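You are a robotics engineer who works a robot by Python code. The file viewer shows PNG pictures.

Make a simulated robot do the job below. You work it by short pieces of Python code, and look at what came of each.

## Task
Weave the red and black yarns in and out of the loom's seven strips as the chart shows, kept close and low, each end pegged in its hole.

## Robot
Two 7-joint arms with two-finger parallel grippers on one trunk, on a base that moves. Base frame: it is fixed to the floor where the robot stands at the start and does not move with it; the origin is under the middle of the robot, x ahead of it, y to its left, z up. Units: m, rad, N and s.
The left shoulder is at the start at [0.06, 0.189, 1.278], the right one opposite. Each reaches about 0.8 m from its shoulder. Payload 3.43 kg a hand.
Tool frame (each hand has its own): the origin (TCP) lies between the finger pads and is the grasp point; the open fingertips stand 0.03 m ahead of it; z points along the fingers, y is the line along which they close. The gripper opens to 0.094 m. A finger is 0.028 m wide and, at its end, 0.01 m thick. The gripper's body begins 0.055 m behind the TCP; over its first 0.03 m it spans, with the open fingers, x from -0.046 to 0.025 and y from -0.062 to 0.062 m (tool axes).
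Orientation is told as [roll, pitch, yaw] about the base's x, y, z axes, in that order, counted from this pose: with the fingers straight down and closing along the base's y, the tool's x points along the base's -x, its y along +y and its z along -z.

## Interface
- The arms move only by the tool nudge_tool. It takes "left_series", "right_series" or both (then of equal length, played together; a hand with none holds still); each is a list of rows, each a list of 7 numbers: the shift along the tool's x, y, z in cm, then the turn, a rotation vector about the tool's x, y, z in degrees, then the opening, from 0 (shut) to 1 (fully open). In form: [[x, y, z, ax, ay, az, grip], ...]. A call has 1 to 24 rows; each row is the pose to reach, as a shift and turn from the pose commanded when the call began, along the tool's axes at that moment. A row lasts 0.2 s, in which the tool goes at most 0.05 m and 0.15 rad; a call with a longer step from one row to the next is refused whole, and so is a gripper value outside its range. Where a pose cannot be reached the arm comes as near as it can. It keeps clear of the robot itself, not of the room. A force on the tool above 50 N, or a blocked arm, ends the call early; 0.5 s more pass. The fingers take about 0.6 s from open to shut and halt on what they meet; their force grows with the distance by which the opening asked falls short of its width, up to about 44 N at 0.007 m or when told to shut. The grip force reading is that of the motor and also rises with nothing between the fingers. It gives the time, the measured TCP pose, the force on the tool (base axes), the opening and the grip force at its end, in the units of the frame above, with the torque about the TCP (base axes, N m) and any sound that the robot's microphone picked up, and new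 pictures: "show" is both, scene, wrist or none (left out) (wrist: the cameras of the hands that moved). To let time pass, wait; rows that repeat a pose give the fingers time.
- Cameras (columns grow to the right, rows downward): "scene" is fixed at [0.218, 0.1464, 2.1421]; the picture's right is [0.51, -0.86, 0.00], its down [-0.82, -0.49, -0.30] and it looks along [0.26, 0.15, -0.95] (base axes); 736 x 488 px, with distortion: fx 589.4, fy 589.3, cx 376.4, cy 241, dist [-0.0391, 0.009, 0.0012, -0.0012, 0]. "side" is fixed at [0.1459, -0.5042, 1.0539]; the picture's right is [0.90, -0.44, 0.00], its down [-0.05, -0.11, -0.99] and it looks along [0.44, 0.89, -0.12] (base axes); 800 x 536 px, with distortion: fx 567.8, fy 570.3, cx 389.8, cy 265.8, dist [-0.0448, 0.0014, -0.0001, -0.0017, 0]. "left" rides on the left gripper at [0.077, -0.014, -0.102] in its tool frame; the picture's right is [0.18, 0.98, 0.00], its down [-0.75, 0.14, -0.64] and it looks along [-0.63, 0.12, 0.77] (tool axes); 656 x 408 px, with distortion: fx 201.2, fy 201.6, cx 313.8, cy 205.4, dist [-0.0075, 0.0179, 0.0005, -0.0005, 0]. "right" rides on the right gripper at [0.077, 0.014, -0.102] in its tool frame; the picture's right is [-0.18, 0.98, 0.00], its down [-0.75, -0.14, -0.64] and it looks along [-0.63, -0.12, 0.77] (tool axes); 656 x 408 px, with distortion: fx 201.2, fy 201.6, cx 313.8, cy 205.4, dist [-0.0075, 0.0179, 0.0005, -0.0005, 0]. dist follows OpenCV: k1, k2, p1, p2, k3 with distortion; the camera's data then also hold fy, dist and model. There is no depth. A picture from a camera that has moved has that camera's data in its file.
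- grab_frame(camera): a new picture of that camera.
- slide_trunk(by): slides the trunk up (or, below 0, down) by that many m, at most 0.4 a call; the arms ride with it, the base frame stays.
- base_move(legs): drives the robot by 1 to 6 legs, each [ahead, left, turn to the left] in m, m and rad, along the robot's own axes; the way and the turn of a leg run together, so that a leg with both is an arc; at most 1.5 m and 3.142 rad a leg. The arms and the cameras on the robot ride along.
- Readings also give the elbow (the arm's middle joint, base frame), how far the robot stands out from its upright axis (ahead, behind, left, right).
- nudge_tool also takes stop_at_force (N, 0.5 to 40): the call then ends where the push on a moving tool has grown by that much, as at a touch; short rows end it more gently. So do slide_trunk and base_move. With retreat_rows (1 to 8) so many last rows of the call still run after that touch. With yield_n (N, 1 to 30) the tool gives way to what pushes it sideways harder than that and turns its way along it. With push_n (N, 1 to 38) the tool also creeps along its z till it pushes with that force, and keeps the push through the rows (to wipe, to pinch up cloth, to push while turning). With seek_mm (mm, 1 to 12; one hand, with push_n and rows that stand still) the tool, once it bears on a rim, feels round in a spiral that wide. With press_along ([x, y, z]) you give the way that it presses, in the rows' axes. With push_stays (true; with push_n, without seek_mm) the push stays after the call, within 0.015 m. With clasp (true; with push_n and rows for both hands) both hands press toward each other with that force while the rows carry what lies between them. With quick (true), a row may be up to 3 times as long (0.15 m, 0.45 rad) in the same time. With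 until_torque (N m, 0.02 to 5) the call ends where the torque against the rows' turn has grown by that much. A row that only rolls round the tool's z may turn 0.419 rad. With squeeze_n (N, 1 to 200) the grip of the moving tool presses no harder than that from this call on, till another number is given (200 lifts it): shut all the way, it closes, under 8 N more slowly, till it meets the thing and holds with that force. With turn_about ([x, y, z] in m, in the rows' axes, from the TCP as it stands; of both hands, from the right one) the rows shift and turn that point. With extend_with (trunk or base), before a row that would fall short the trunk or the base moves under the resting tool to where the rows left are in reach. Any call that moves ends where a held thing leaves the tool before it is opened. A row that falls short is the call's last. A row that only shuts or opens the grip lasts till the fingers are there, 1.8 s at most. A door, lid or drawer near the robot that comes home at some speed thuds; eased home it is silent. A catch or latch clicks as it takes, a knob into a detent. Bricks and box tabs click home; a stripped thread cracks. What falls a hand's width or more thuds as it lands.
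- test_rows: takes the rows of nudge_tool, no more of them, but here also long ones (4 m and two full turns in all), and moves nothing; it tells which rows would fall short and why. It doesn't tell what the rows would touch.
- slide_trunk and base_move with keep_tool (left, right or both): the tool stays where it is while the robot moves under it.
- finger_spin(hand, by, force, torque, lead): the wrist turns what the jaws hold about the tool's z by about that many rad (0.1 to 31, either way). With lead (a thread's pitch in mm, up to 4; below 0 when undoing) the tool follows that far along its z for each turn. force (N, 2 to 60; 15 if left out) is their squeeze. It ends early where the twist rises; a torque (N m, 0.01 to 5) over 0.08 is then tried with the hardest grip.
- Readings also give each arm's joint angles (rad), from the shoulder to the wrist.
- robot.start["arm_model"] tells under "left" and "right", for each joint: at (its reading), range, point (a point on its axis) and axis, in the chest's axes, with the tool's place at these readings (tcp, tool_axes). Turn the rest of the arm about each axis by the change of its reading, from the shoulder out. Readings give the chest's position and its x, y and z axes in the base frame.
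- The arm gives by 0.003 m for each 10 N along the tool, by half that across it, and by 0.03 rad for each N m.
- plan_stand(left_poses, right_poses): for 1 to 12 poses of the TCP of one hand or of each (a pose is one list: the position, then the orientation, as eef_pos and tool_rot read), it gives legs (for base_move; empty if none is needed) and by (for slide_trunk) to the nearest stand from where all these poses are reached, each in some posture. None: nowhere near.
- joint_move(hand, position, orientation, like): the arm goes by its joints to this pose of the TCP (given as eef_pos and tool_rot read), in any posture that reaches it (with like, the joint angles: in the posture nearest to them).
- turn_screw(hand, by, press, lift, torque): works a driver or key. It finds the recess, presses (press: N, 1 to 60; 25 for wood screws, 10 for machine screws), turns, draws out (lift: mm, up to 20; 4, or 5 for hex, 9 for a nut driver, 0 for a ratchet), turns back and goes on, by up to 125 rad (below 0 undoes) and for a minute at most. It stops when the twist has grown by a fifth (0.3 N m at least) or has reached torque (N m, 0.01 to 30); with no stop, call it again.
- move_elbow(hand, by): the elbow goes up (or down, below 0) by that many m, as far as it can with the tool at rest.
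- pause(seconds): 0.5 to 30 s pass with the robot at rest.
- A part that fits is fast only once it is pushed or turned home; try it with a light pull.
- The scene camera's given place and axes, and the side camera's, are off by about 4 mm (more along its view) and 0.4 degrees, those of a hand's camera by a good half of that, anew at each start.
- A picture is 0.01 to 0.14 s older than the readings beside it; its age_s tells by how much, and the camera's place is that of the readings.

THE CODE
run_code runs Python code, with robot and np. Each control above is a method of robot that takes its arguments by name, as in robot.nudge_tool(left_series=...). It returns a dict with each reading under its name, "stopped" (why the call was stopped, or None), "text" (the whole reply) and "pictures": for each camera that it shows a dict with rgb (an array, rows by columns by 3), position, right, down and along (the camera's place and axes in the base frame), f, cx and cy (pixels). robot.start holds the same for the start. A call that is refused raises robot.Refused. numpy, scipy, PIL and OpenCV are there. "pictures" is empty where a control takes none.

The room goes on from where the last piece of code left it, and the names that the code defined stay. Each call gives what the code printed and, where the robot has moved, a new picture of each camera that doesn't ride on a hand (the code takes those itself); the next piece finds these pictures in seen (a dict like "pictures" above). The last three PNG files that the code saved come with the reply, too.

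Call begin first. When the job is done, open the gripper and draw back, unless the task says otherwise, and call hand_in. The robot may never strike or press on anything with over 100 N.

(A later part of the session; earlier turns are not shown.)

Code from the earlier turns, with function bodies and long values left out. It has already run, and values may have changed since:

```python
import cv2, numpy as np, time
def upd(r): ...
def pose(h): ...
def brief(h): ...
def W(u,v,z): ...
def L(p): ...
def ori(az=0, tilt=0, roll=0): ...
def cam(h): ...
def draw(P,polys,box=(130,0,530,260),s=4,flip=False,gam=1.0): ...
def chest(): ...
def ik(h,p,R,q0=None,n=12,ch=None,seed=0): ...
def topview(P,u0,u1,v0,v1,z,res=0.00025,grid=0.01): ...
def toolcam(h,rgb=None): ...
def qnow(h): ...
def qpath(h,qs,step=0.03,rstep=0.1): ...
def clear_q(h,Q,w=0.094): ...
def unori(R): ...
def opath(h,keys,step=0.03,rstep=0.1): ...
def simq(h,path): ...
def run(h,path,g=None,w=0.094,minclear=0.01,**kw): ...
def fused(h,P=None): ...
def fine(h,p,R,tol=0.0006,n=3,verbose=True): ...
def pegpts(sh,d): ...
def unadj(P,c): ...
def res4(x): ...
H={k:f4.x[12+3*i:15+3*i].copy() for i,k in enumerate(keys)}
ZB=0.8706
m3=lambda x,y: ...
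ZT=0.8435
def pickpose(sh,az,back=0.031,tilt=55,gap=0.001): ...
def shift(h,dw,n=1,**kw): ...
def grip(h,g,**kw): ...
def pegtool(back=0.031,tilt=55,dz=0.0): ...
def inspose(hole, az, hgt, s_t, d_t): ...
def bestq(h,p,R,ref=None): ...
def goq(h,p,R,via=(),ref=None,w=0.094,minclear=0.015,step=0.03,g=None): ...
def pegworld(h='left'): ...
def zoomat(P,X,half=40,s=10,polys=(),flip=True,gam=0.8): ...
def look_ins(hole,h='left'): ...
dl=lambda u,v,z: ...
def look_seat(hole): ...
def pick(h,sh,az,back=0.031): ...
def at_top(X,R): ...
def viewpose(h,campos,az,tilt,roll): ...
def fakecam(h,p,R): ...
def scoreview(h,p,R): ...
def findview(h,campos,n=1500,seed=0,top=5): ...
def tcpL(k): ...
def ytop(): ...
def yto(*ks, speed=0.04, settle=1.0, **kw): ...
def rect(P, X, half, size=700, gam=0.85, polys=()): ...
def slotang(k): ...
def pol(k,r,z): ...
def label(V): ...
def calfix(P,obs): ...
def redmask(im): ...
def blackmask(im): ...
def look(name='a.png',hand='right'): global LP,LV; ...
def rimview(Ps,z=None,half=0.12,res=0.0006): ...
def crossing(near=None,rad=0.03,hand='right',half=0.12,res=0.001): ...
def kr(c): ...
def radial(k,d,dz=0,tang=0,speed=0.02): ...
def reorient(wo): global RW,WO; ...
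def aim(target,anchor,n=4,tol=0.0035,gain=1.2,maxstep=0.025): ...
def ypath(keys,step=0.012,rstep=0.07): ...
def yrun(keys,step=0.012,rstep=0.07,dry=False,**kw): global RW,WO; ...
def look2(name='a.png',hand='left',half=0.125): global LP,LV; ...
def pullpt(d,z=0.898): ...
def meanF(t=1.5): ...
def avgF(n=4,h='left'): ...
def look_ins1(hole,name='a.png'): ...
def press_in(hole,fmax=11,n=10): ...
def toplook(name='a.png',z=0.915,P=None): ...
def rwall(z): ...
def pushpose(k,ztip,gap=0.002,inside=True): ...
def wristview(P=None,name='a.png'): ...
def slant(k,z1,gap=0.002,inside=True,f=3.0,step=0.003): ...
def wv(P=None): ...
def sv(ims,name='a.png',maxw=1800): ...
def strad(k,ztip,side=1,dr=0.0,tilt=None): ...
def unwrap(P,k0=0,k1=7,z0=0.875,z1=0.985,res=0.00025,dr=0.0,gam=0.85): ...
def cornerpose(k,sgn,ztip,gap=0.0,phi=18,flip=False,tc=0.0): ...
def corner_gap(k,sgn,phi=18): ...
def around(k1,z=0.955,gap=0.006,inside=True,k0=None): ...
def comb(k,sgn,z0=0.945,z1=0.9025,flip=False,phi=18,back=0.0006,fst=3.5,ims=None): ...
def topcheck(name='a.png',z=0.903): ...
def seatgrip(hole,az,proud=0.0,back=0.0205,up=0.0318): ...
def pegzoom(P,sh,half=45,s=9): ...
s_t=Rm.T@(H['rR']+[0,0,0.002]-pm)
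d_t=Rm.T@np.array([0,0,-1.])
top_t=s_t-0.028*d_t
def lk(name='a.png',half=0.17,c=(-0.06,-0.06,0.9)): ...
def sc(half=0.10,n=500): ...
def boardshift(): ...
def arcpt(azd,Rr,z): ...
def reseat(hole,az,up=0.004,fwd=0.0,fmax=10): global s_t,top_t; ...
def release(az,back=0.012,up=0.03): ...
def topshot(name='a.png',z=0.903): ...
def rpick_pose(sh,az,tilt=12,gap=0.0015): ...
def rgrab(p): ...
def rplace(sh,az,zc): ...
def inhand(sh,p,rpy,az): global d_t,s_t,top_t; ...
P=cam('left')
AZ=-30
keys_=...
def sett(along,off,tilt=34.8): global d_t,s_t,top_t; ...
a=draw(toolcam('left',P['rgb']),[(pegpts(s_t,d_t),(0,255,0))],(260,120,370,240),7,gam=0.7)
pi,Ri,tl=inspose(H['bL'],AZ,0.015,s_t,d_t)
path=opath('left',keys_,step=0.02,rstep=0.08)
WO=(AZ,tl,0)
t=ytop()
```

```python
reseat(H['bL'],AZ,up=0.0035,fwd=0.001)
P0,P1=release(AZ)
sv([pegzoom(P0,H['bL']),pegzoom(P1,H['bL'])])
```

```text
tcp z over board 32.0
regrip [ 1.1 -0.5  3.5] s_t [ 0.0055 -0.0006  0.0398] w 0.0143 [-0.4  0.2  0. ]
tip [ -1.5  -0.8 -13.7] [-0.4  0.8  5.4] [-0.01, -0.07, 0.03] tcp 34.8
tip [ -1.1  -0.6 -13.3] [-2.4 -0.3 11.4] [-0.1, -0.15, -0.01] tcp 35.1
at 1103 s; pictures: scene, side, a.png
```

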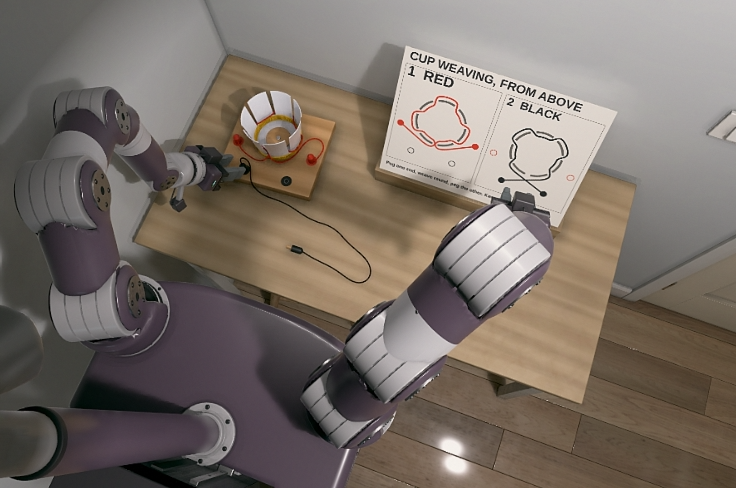

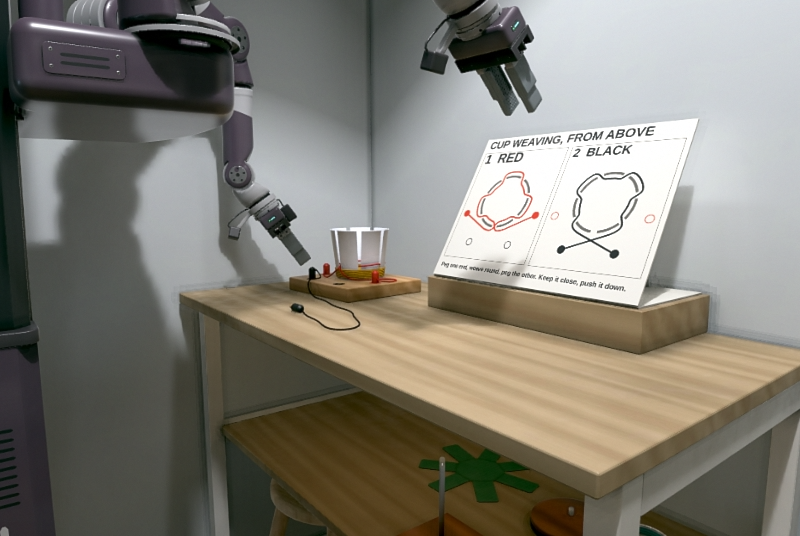

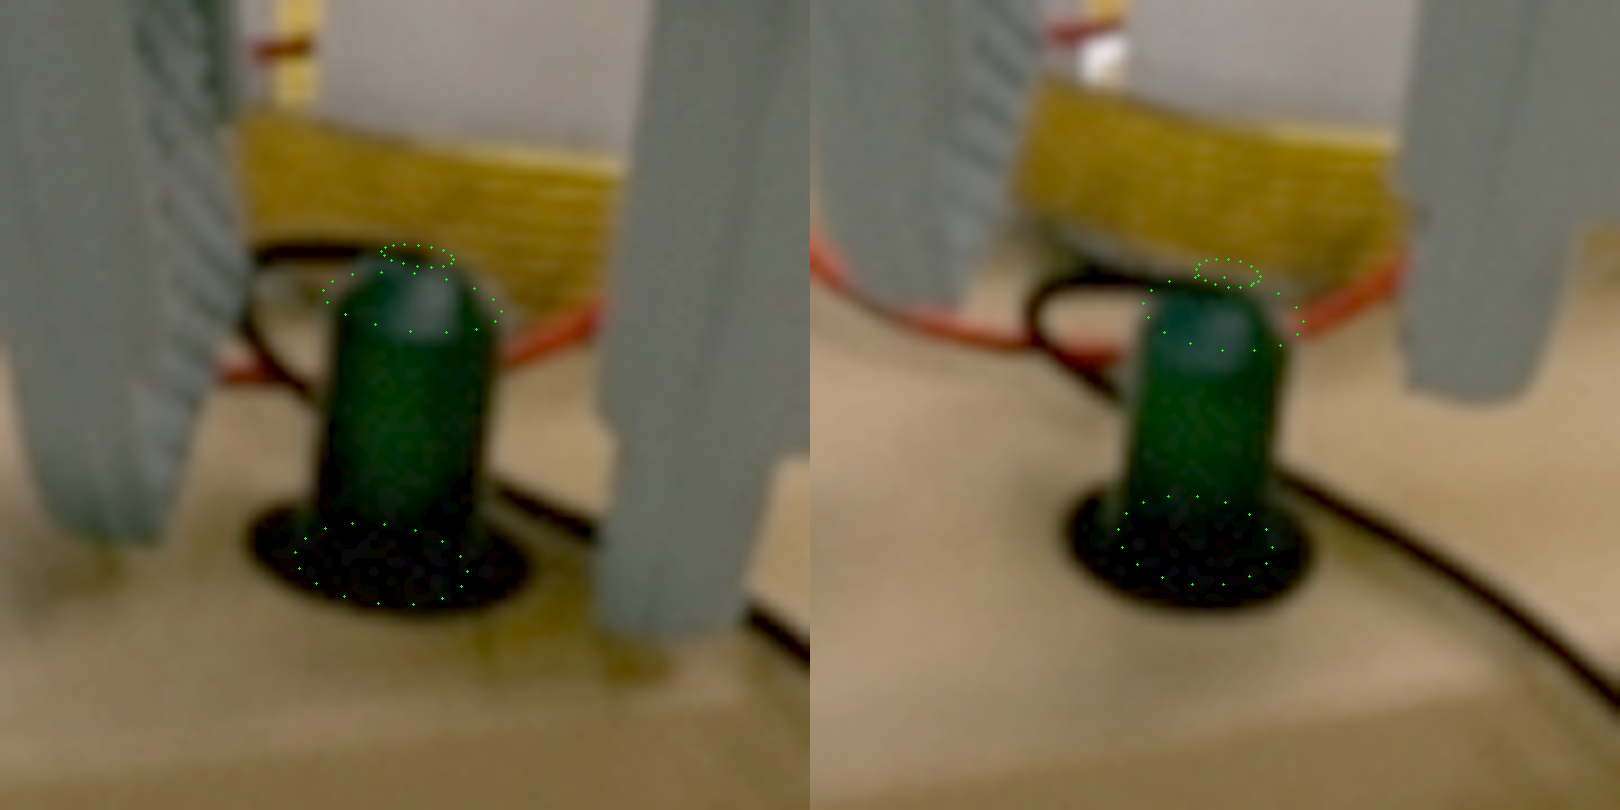

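```python
keys_=[(-0.14,0.065,0.99,-27,36,0),(-0.16,-0.02,1.04,0,42,0),(-0.17,-0.09,1.04,40,52,-90),(-0.243,-0.145,0.96,87.5,55,-180),(-0.243,-0.145,0.92,87.5,55,-180)]
path=opath('left',keys_); Q=simq('left',path); print(len(path),len(Q),clear_q('left',Q,0.034)); print(np.round(Q[::8]+Q[-1:],2))
run('left',path,w=0.034); upd(robot.pause(seconds=0.5)); brief('left')
P=cam('left'); a=topview(P,-0.29,-0.19,-0.18,-0.07,ZT+0.0065,0.000125); sv((255*(a/255.)**0.7).astype(np.uint8))
```

```text
54 54 {'wallL': 0.035, 'wallB': 0.301, 'table': 0.051, 'cup': 0.06, 'board': 0.062, 'chart': 0.143}
[[ 0.46  1.05  0.4   1.84 -0.76 -0.73 -0.16]
 [-0.15  0.86  0.4   2.26  0.21 -1.11  0.25]
 [-0.42  0.88  0.4   2.19  0.63 -1.06  0.96]
 [-0.61  0.89  0.4   2.04  1.1  -0.95  1.47]
 [-0.74  0.96  0.4   1.82  1.6  -0.91  1.86]
 [-0.81  1.08  0.4   1.57  2.05 -0.97  2.26]
 [-0.83  1.22  0.4   1.29  2.4  -1.11  2.73]
 [-0.83  1.42  0.4   1.02  2.52 -1.19  2.93]]
left t 1117.3 pos [0.4531 0.4821 0.9215] rot [ 0.005  0.96  -1.357] F [0.6, 0.3, 0.1] w 0.0335 gf 0.1 q [-0.833, 1.255, 0.871, 0.576, 2.552, -1.309, 2.855] stop None
at 1117 s; pictures: scene, side, a.png
```

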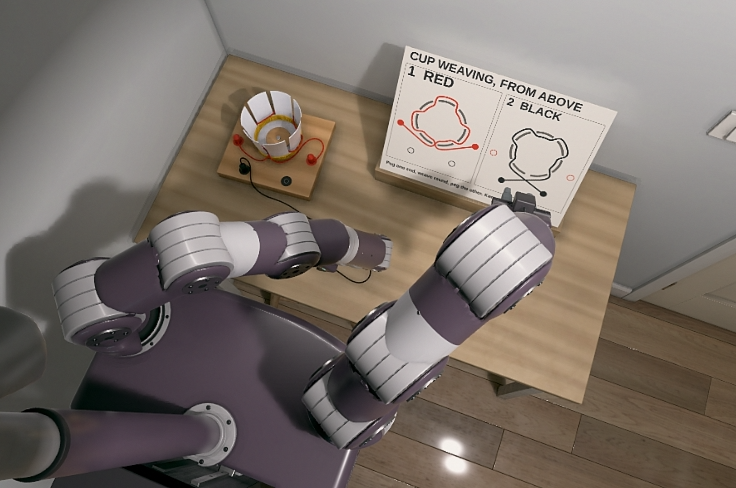

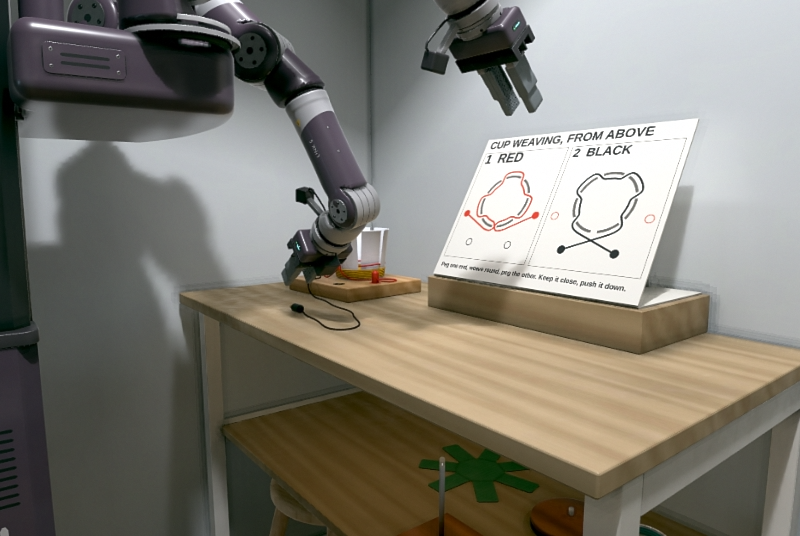

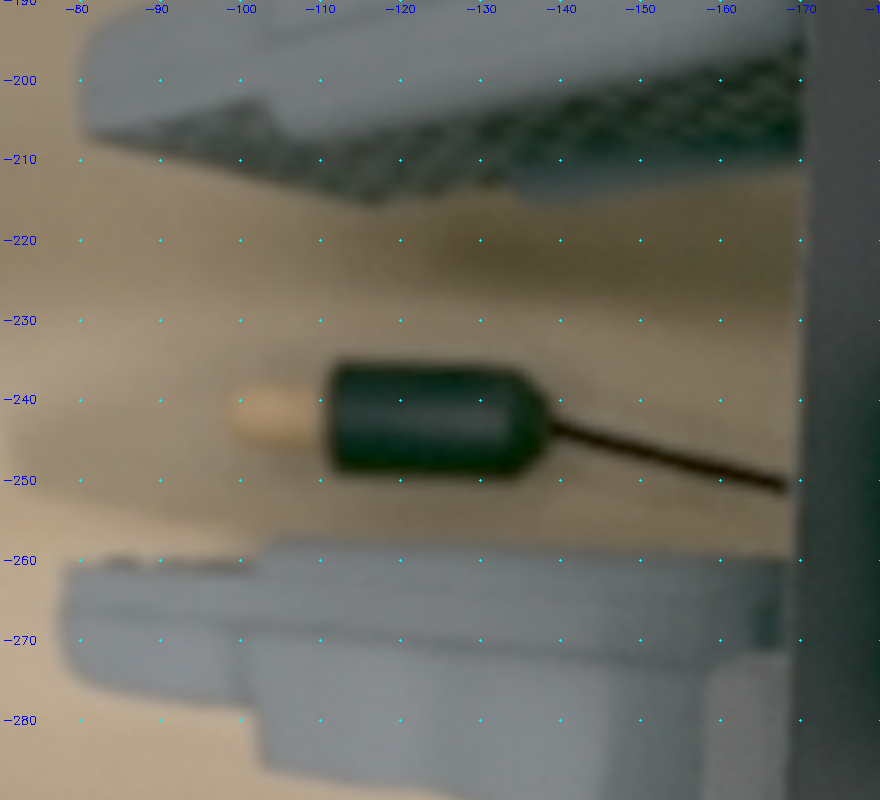

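```python
shB=W(-0.2422,-0.111,ZT+0.0075)
pick('left',shB,87.5,back=0.034)
sett(0.0324,0.0200)
P=cam('left'); sv(draw(toolcam('left',P['rgb']),[(pegpts(s_t,d_t),(0,255,0))],(260,120,370,240),7,gam=0.7))
```

```text
err mm [-1.5 -0.7 -4.5] deg [ 0.05 -0.07  0.17]
  err mm [-1.8  0.3 -1.2] deg [-0.36  0.05 -0.17]
  err mm [0.3 0.4 1.6] deg [ 0.4  -0.12 -0.22]
  err mm [ 0.7 -0.8  1.2] deg [-0.14 -0.18  0.08]
stopped in row 14 (left hand): the force on the tool changed by as much as was asked; the commanded pose now lies on the row's line, as far along as the tool got [ 0.0016  0.0022 -0.0016]
left t 1127.3 pos [0.4534 0.4834 0.8683] rot [-0.003  0.959 -1.365] F [0.4, 0.5, -0.2] w 0.0142 gf 44.3 q [-0.827, 1.524, 0.738, 0.403, 2.555, -1.34, 2.827] stop None
left t 1129.5 pos [0.4536 0.4824 0.9005] rot [-0.003  0.959 -1.365] F [0.4, -0.5, -0.1] w 0.0142 gf 43.9 q [-0.829, 1.353, 0.843, 0.49, 2.555, -1.325, 2.84] stop None
[ 0.0021 -0.0006  0.038 ]
at 1129 s; pictures: scene, side, a.png
```

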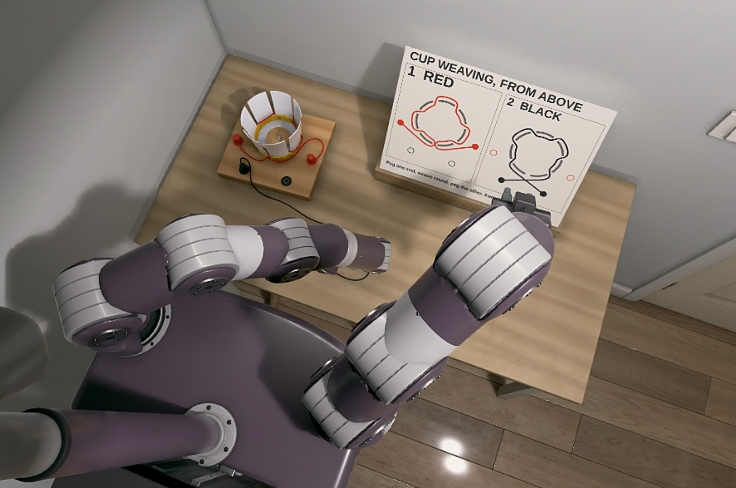

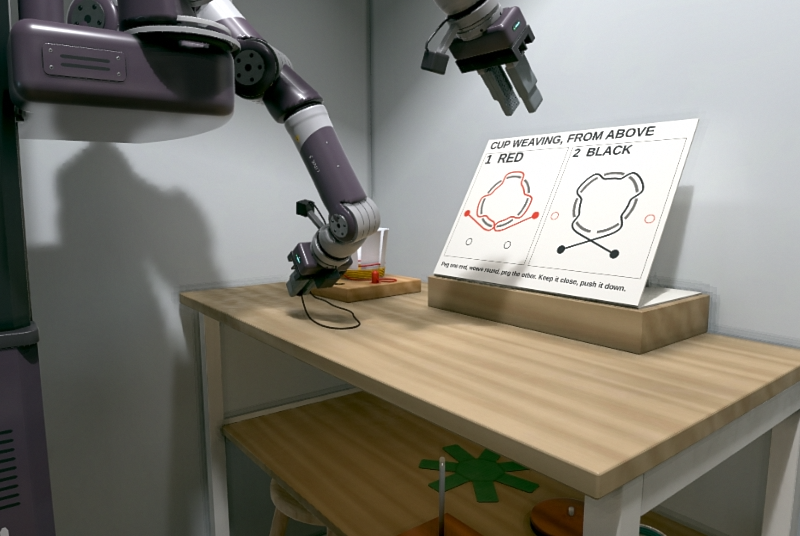

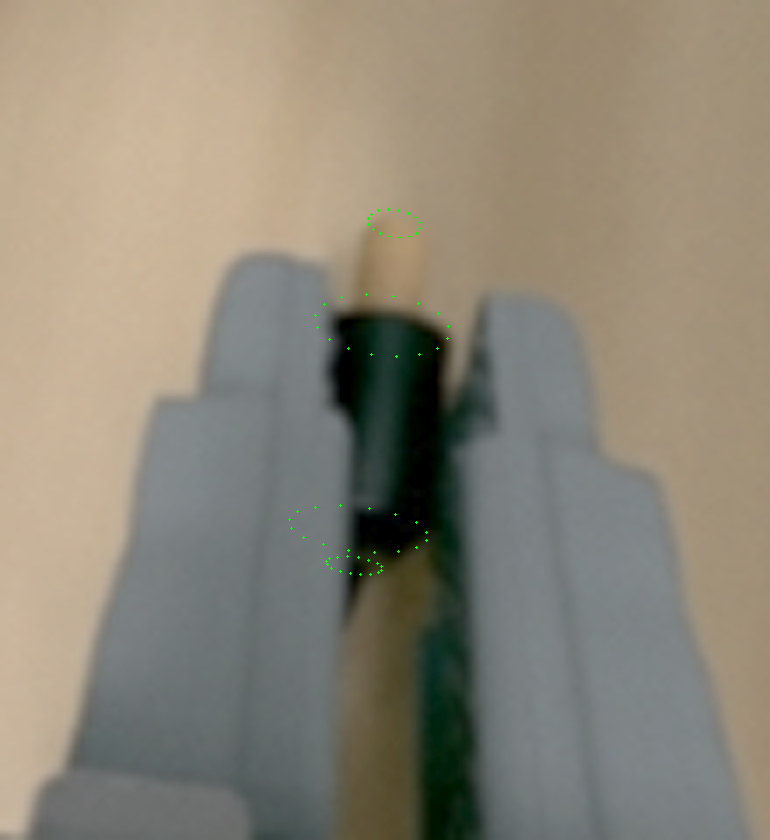

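```python
sett(0.0312,0.0203)
upd(robot.slide_trunk(by=0.07)); print(chest()[0]); WO=(87.5,55,-180); RW=ori(*WO); print(ytop())
K=[(-0.22,-0.12,1.06,80,60,-175),(-0.17,-0.11,1.16,45,75,-165),(-0.11,-0.09,1.27,5,87,-157),(-0.09,-0.07,1.32,-8,90,-155)]
yrun(K,dry=True)
```

```text
[ 0.0011 -0.0006  0.0372]
[0.1346 0.371  1.4005]
[-0.2434 -0.1413  0.9487]
38 38 {'wallL': 0.18, 'wallB': 0.274, 'table': 0.111, 'cup': 0.175, 'board': 0.133, 'chart': 0.171}
[[-0.82  1.44  0.4   1.01  2.5  -1.19  2.92]
 [-0.81  1.23  0.4   1.26  2.4  -1.2   2.88]
 [-0.84  1.08  0.4   1.46  2.2  -1.23  2.82]
 [-0.87  0.97  0.4   1.68  1.88 -1.28  2.83]
 [-0.84  0.85  0.4   1.97  1.46 -1.38  2.92]
 [-0.64  0.73  0.4   2.25  0.91 -1.63  2.96]
 [-0.26  0.56  0.4   2.4   0.23 -1.78  2.76]
 [-0.2   0.53  0.4   2.41  0.13 -1.77  2.73]]
at 1131 s; pictures: scene, side
```

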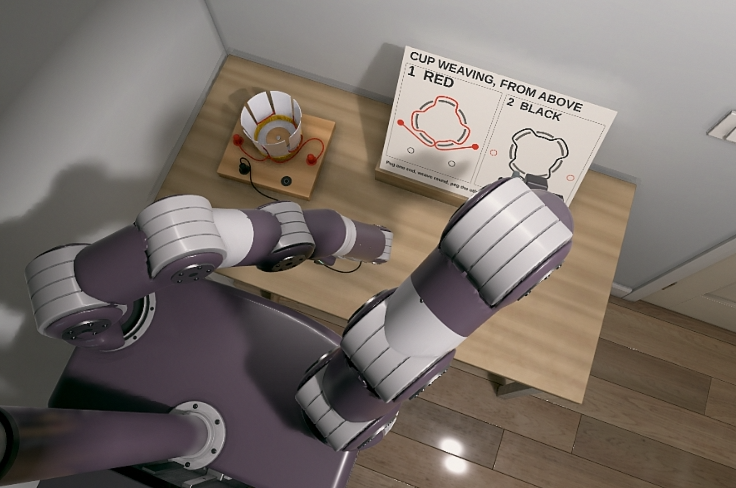

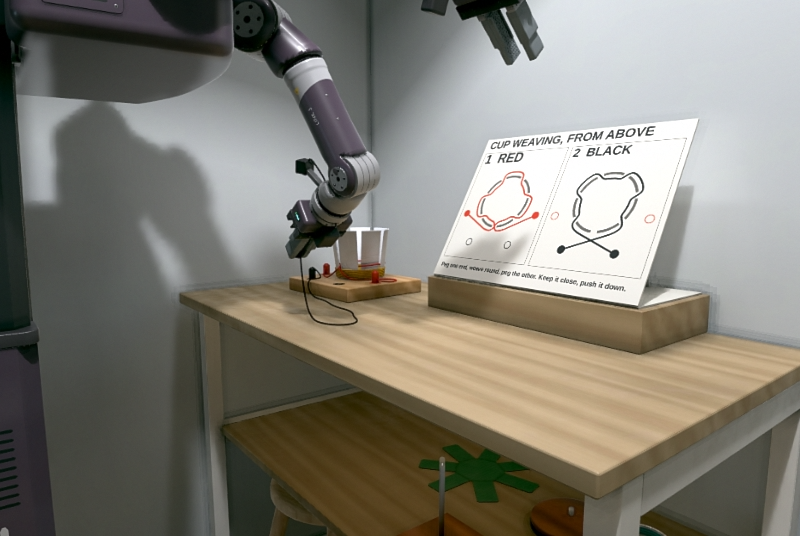

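```python
K=[(-0.21,-0.12,1.06,75,60,-165),(-0.16,-0.11,1.16,40,74,-150),(-0.11,-0.09,1.27,5,86,-147),(-0.09,-0.07,1.32,-8,90,-155)]
yrun(K,step=0.015)
pv,Rv=viewpose('right',W(-0.10,-0.235,1.14),88,70,-174)
S=ik('right',pv,Rv,q0=np.array([-0.18,1.45,0.4,0.74,-1.92,-1.31,-2.48])); print([np.round(s,2) for s in S],qnow('right'),chest()[0])
if S:
    path,Q=qpath('right',[np.array([0.1,0.75,0.3,1.6,-1.4,-1.0,-0.9]),S[0]]); print(len(path),clear_q('right',Q[::4],0.03))
```

```text
35 35 {'wallL': 0.18, 'wallB': 0.274, 'table': 0.112, 'cup': 0.167, 'board': 0.132, 'chart': 0.171}
[[-0.82  1.43  0.4   1.02  2.49 -1.19  2.9 ]
 [-0.81  1.2   0.4   1.31  2.32 -1.18  2.73]
 [-0.84  1.05  0.4   1.53  2.05 -1.21  2.62]
 [-0.86  0.94  0.4   1.76  1.7  -1.27  2.61]
 [-0.78  0.8   0.4   2.08  1.24 -1.43  2.73]
 [-0.5   0.66  0.4   2.33  0.62 -1.72  2.74]
 [-0.2   0.53  0.4   2.41  0.13 -1.77  2.73]]
left t 1139.6 pos [0.5717 0.5854 1.3307] rot [-1.568  1.139  1.678] F [0.6, -0.7, -0.4] w 0.0142 gf 43.7 q [-0.201, -0.12, 1.288, 1.847, 0.122, -1.443, 2.693] stop None
[array([-0.09,  1.43,  0.4 ,  1.04, -1.61, -1.22, -2.75])] [ 0.541  0.475  0.129  2.257 -0.84  -0.576  0.293] [0.1342 0.372  1.4071]
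48 {'wallL': 0.367, 'wallB': 0.132, 'table': 0.162, 'cup': 0.113, 'board': 0.145, 'chart': 0.082}
at 1140 s; pictures: scene, side
```

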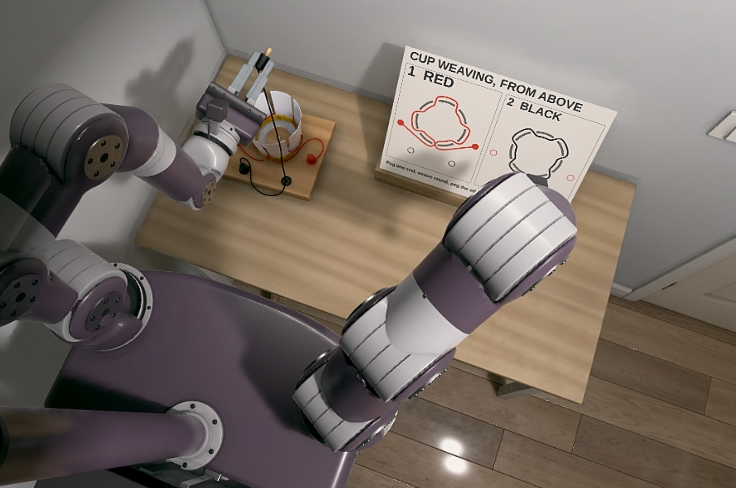

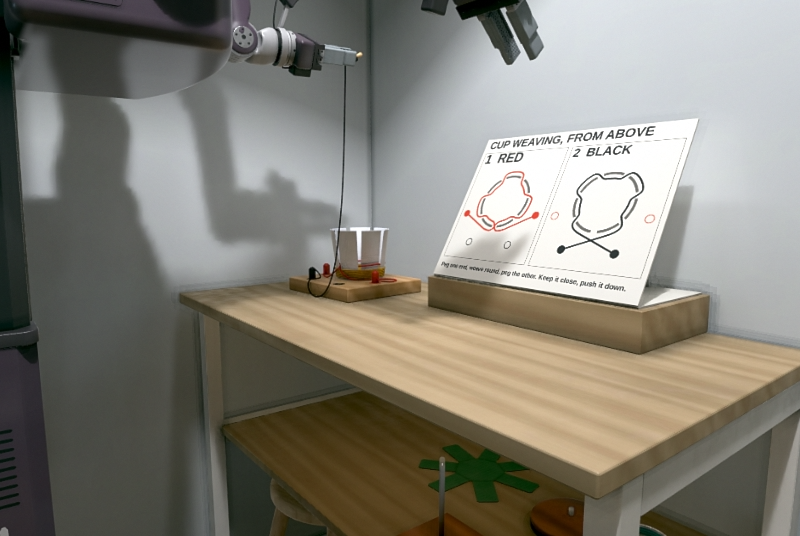

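```python
grip('right',0.0,squeeze_n=5); run('right',path,w=0.01); brief('right'); print(np.round(L(pose('right')[0]),3))
MASK=blackmask
look()
```

```text
right t 1154.3 pos [0.5796 0.4931 1.0353] rot [-0.286  1.206 -1.656] F [-0.1, 0.2, -0.2] w 0.0005 gf 0.0 q [-0.084, 1.45, 0.314, 1.122, -1.616, -1.222, -2.765] stop None
[-0.119 -0.166  1.035]
rim crossing? u,v -0.099 -0.056 r 0.114 k 0.58 score 0.082
at 1154 s; pictures: scene, side, a.png
```

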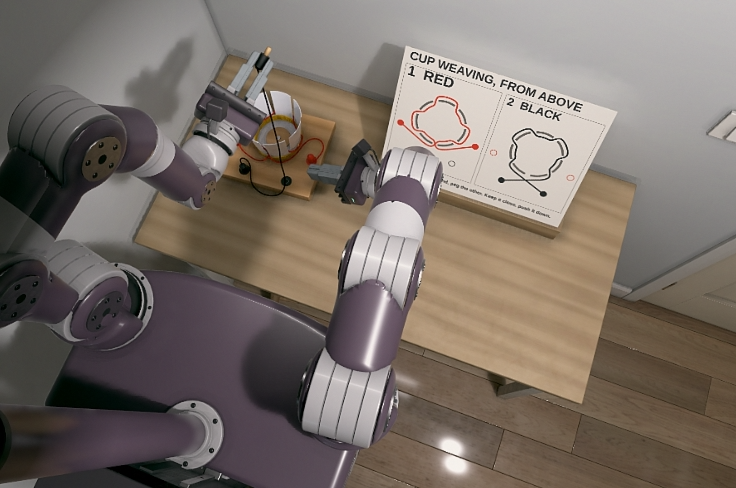

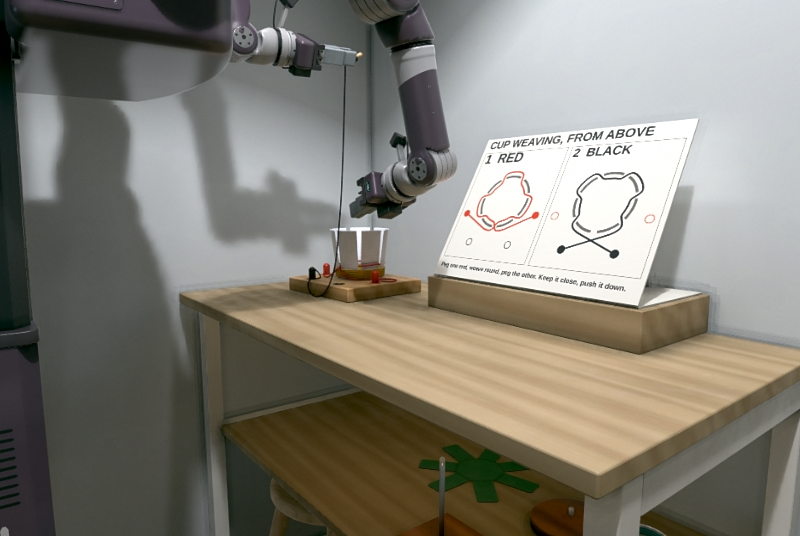

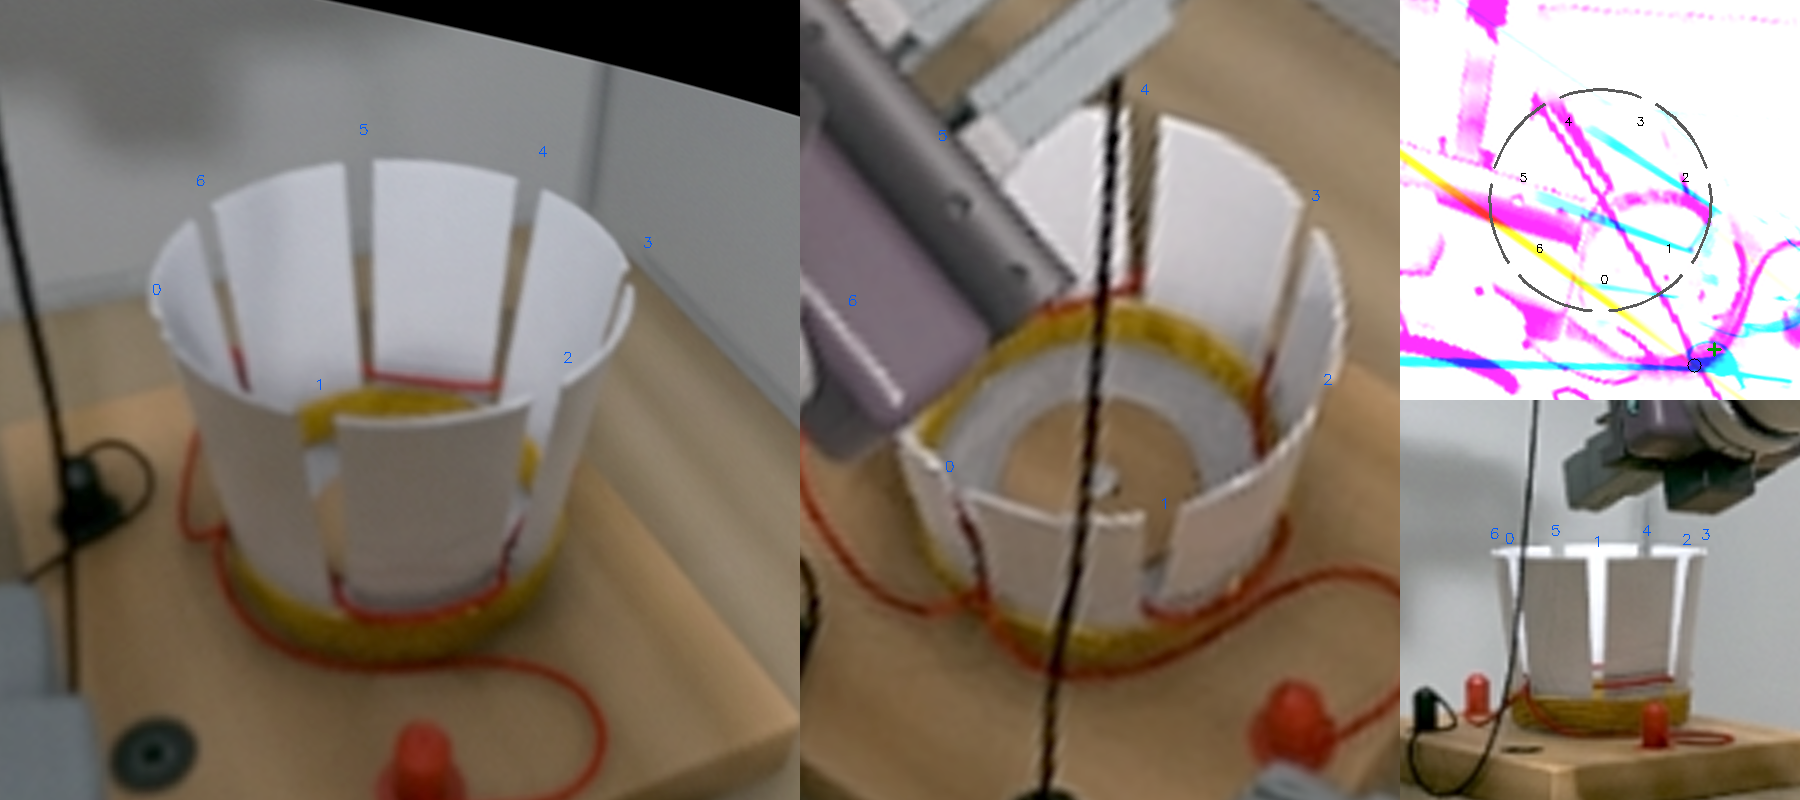

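```python
yto((-0.08,-0.07,1.39),(-0.05,-0.07,1.425),speed=0.04,settle=1.5,stop_at_force=2.5)
look(); print(pol(1,0.074,0))
```

```text
top [-0.052 -0.073  1.43 ] F [-0.3, 0.2, -0.1] q [-0.18 -0.13  0.82  2.05  0.11 -1.17  2.66]
rim crossing? u,v -0.059 -0.038 r 0.07 k 0.63 score 0.338
(np.float64(-0.04613824533754629), np.float64(-0.0578555297026342), 0)
at 1162 s; pictures: scene, side, a.png
```

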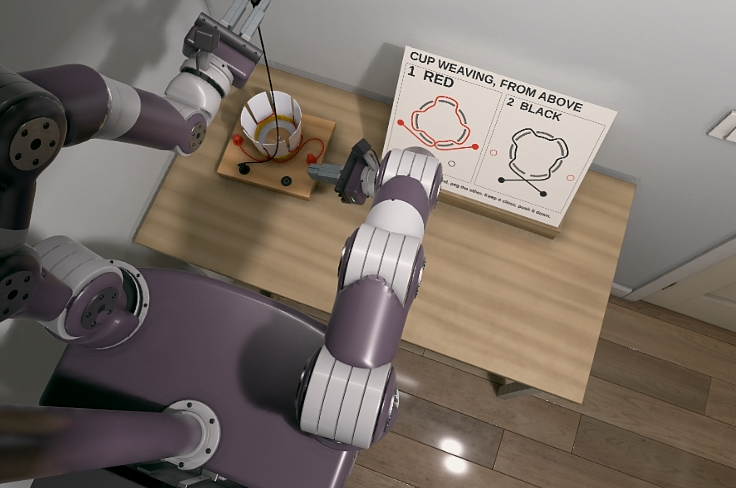

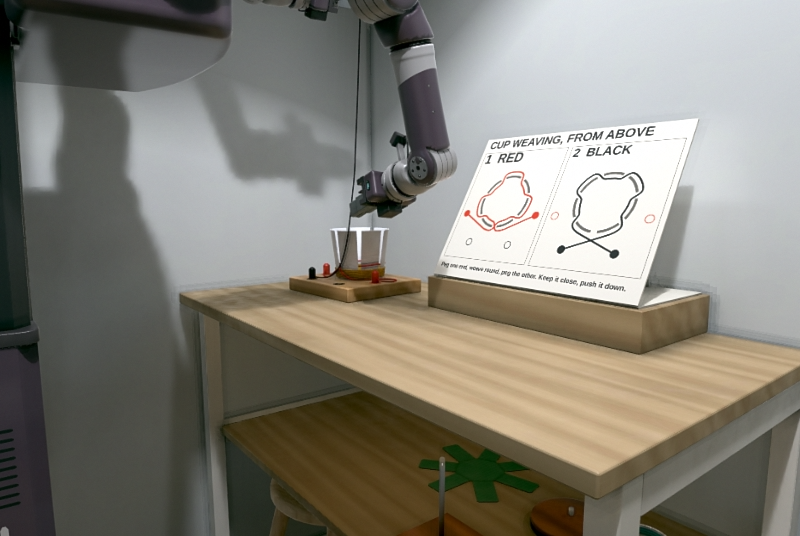

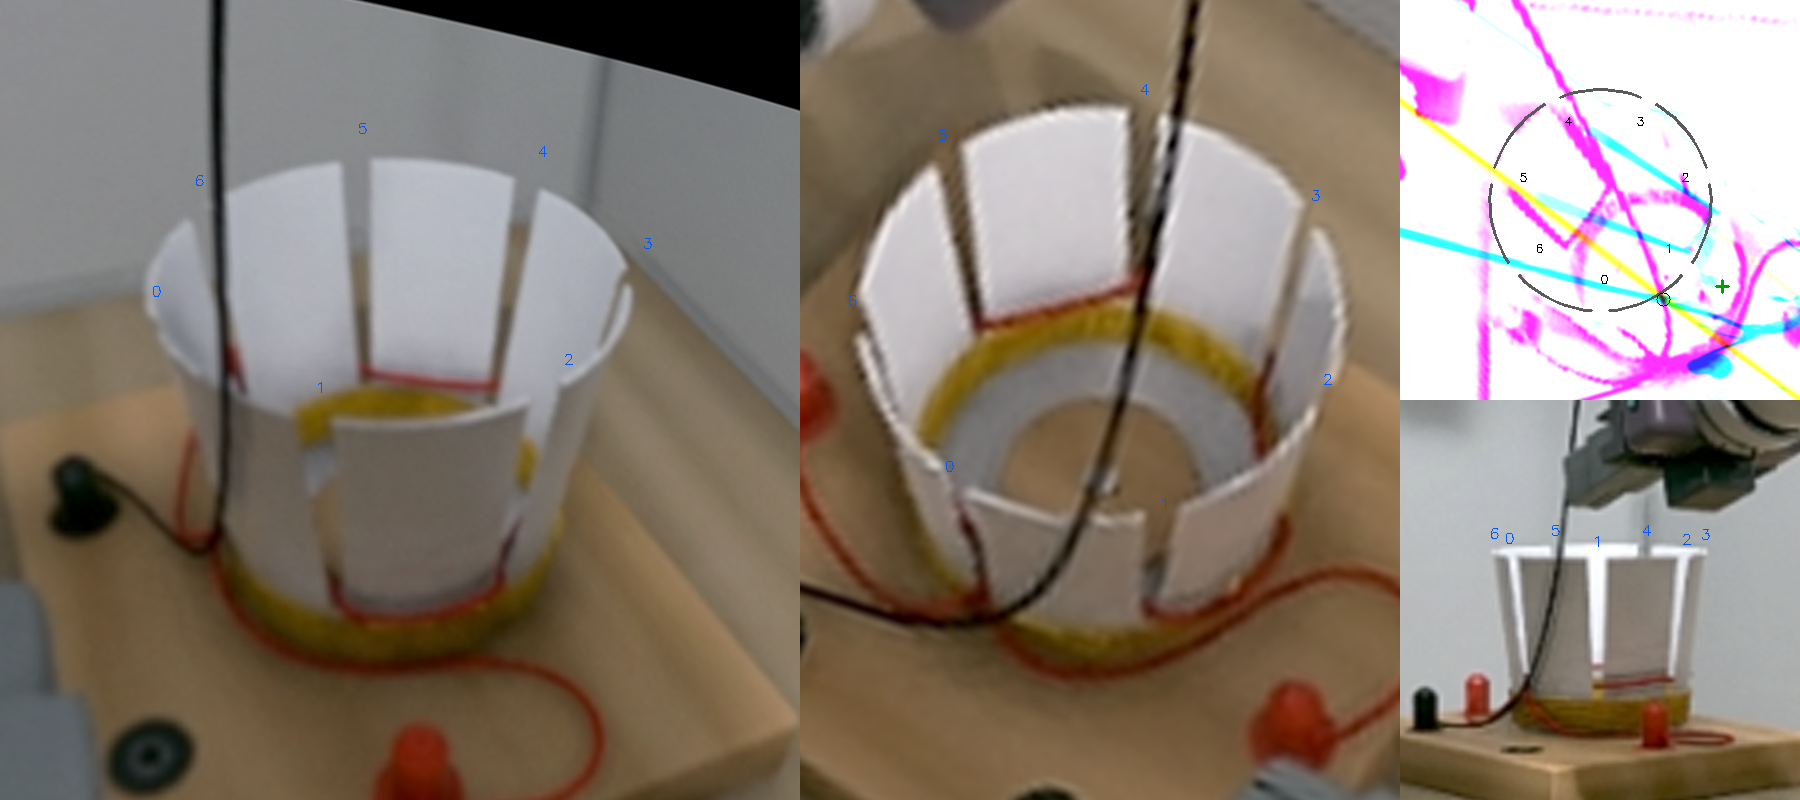

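```python
c=aim(pol(1,0.076,0),(-0.096,0.052,0)); look()
```

```text
cross [-0.059 -0.038] (0.64, 0.07) score 0.2239 err [ 0.012 -0.021]
top [-0.038 -0.097  1.408] F [0.2, -0.3, -0.5] q [-0.26  0.01  0.79  1.98  0.2  -1.22  2.63]
  cross [-0.054 -0.061] (0.94, 0.081) score 0.2008 err [0.007 0.002]
top [-0.029 -0.094  1.408] F [0.9, 0.1, -1.2] q [-0.24  0.04  0.79  1.96  0.17 -1.23  2.65]
  cross [-0.049 -0.061] (1.0, 0.078) score 0.1817 err [0.002 0.002]
rim crossing? u,v -0.049 -0.061 r 0.078 k 0.99 score 0.129
at 1168 s; pictures: scene, side, a.png
```

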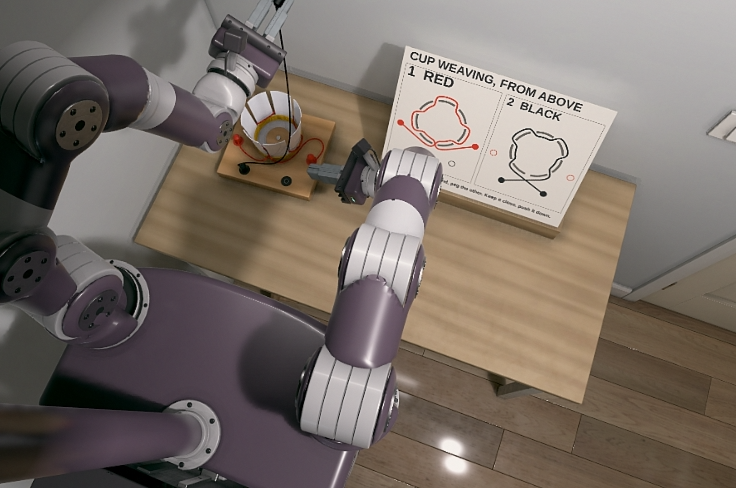

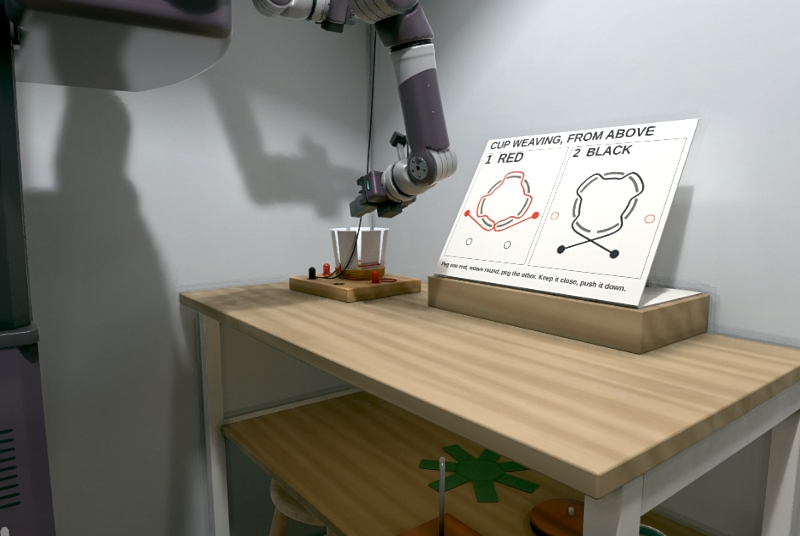

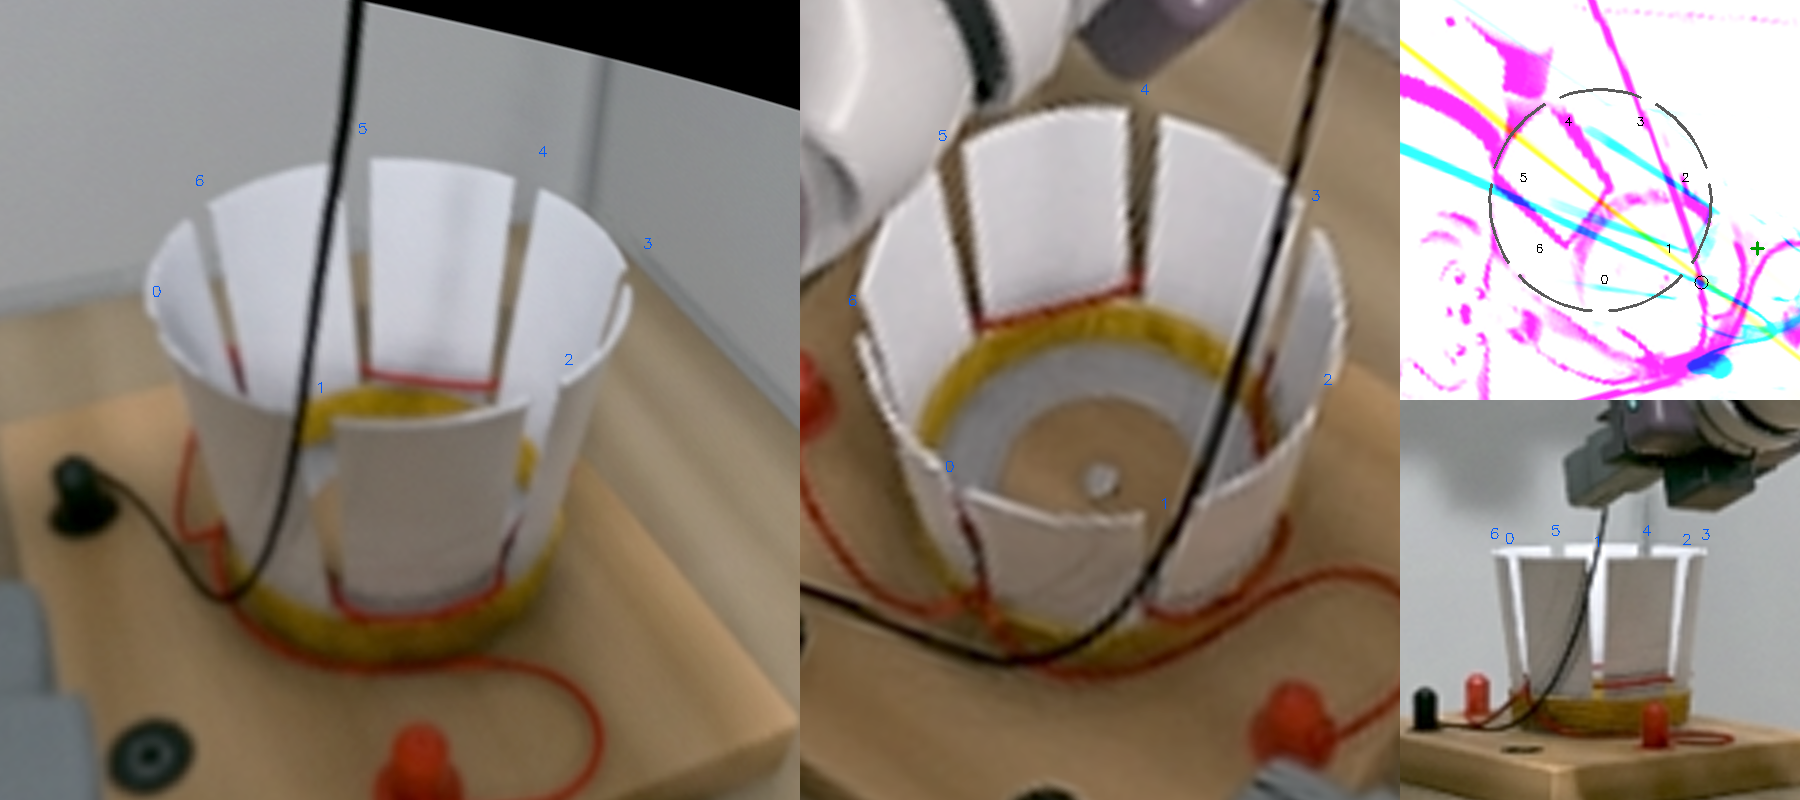

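```python
radial(1,-0.045); look()
```

```text
top [-0.001 -0.06   1.407] F [0.1, 0.4, -0.9] q [-0.1   0.08  0.77  1.89  0.04 -1.17  2.68]
rim crossing? u,v -0.043 -0.053 r 0.068 k 1.0 score 0.138
at 1172 s; pictures: scene, side, a.png
```

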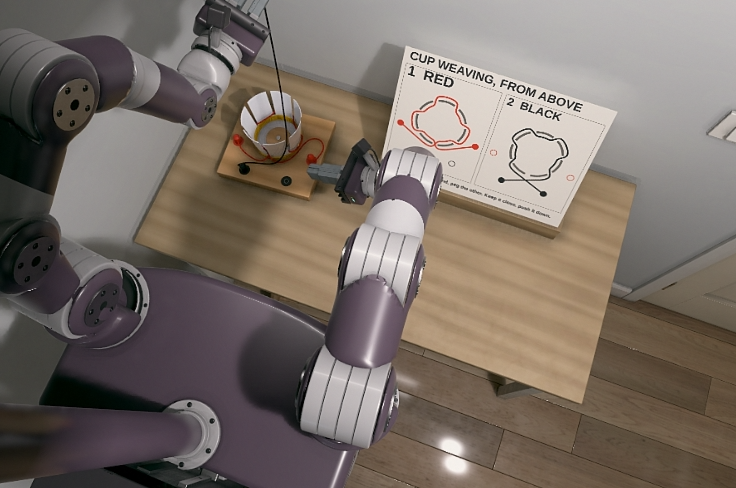

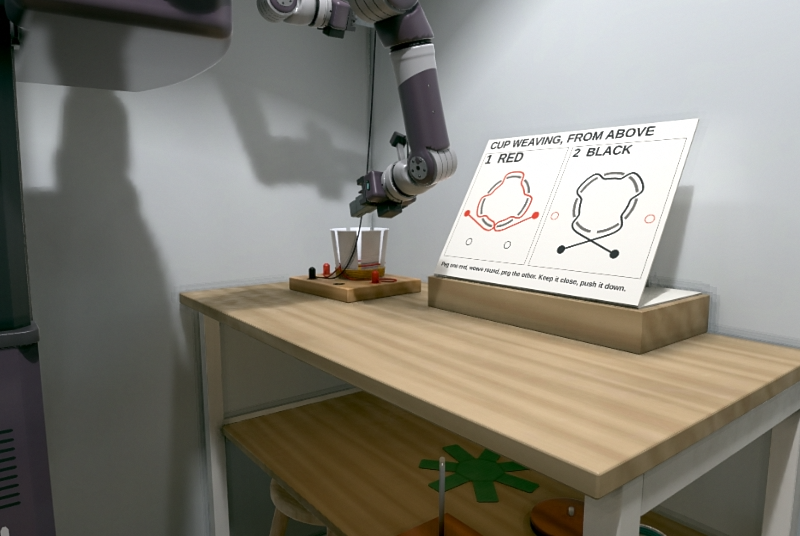

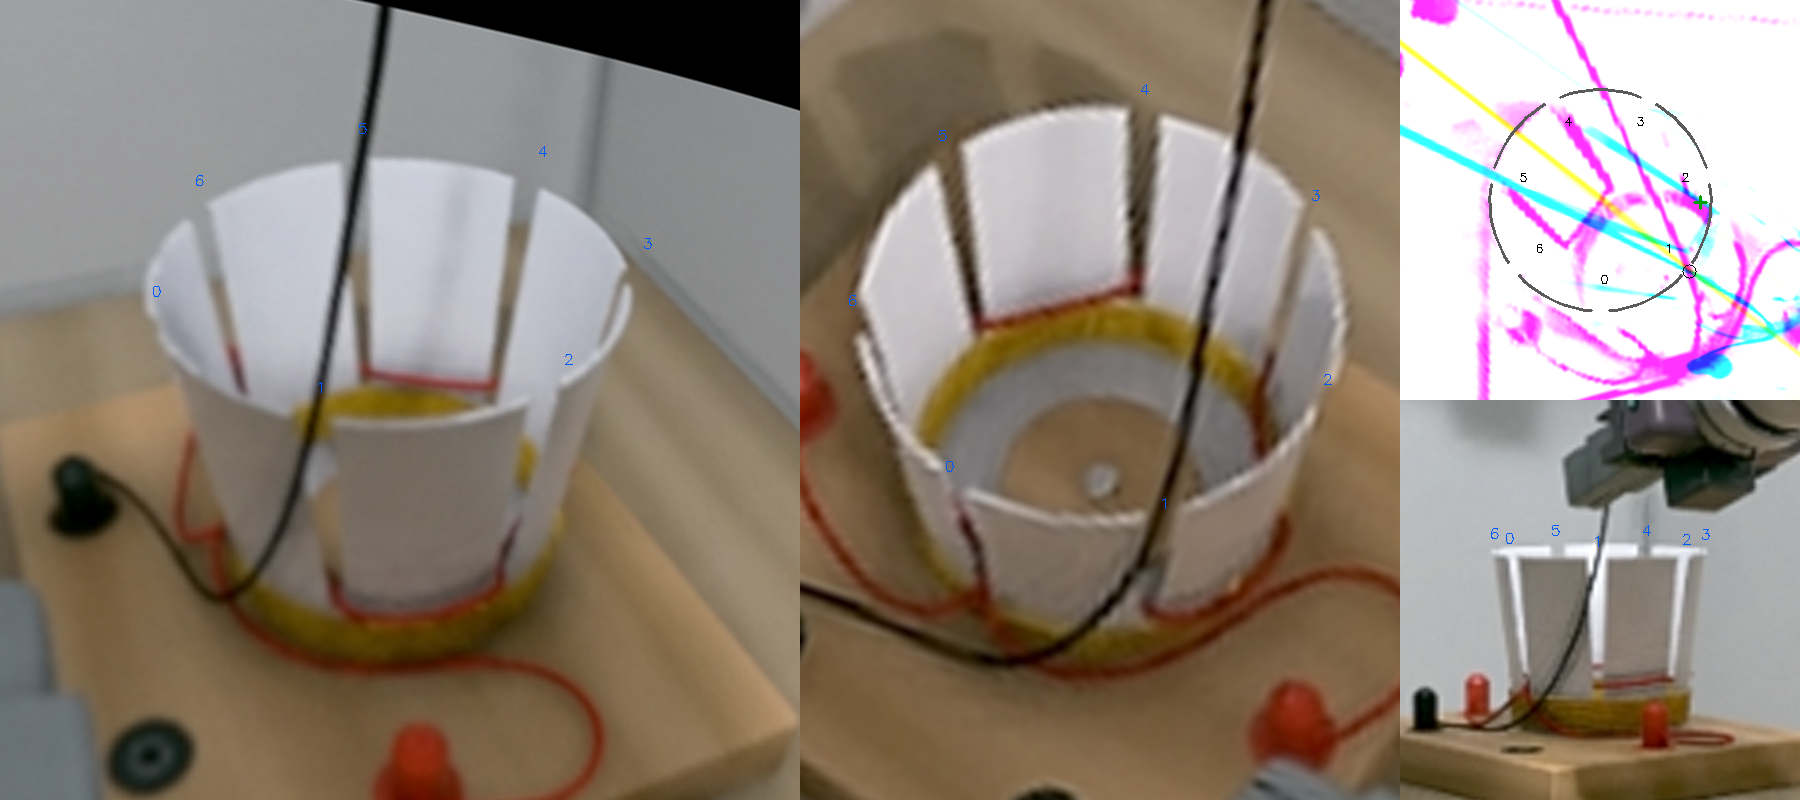

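```python
yto((0.03,-0.025,1.402),(0.085,-0.015,1.385),speed=0.03,settle=1.0,stop_at_force=2.5); look('b.png')
yto((0.11,-0.03,1.35),speed=0.03,settle=1.5,stop_at_force=2.5); look()
```

```text
top [ 0.085 -0.016  1.385] F [0.2, 0.2, -0.1] q [ 0.05  0.36  0.68  1.58 -0.14 -1.05  2.78]
rim crossing? u,v 0.022 0.003 r 0.022 k 3.65 score 0.179
top [ 0.11  -0.031  1.35 ] F [0.3, 0.0, 1.4] q [ 0.02  0.52  0.68  1.45 -0.11 -1.08  2.76]
rim crossing? u,v 0.038 -0.038 r 0.054 k 2.62 score 0.265
at 1182 s; pictures: scene, side, b.png, a.png
```

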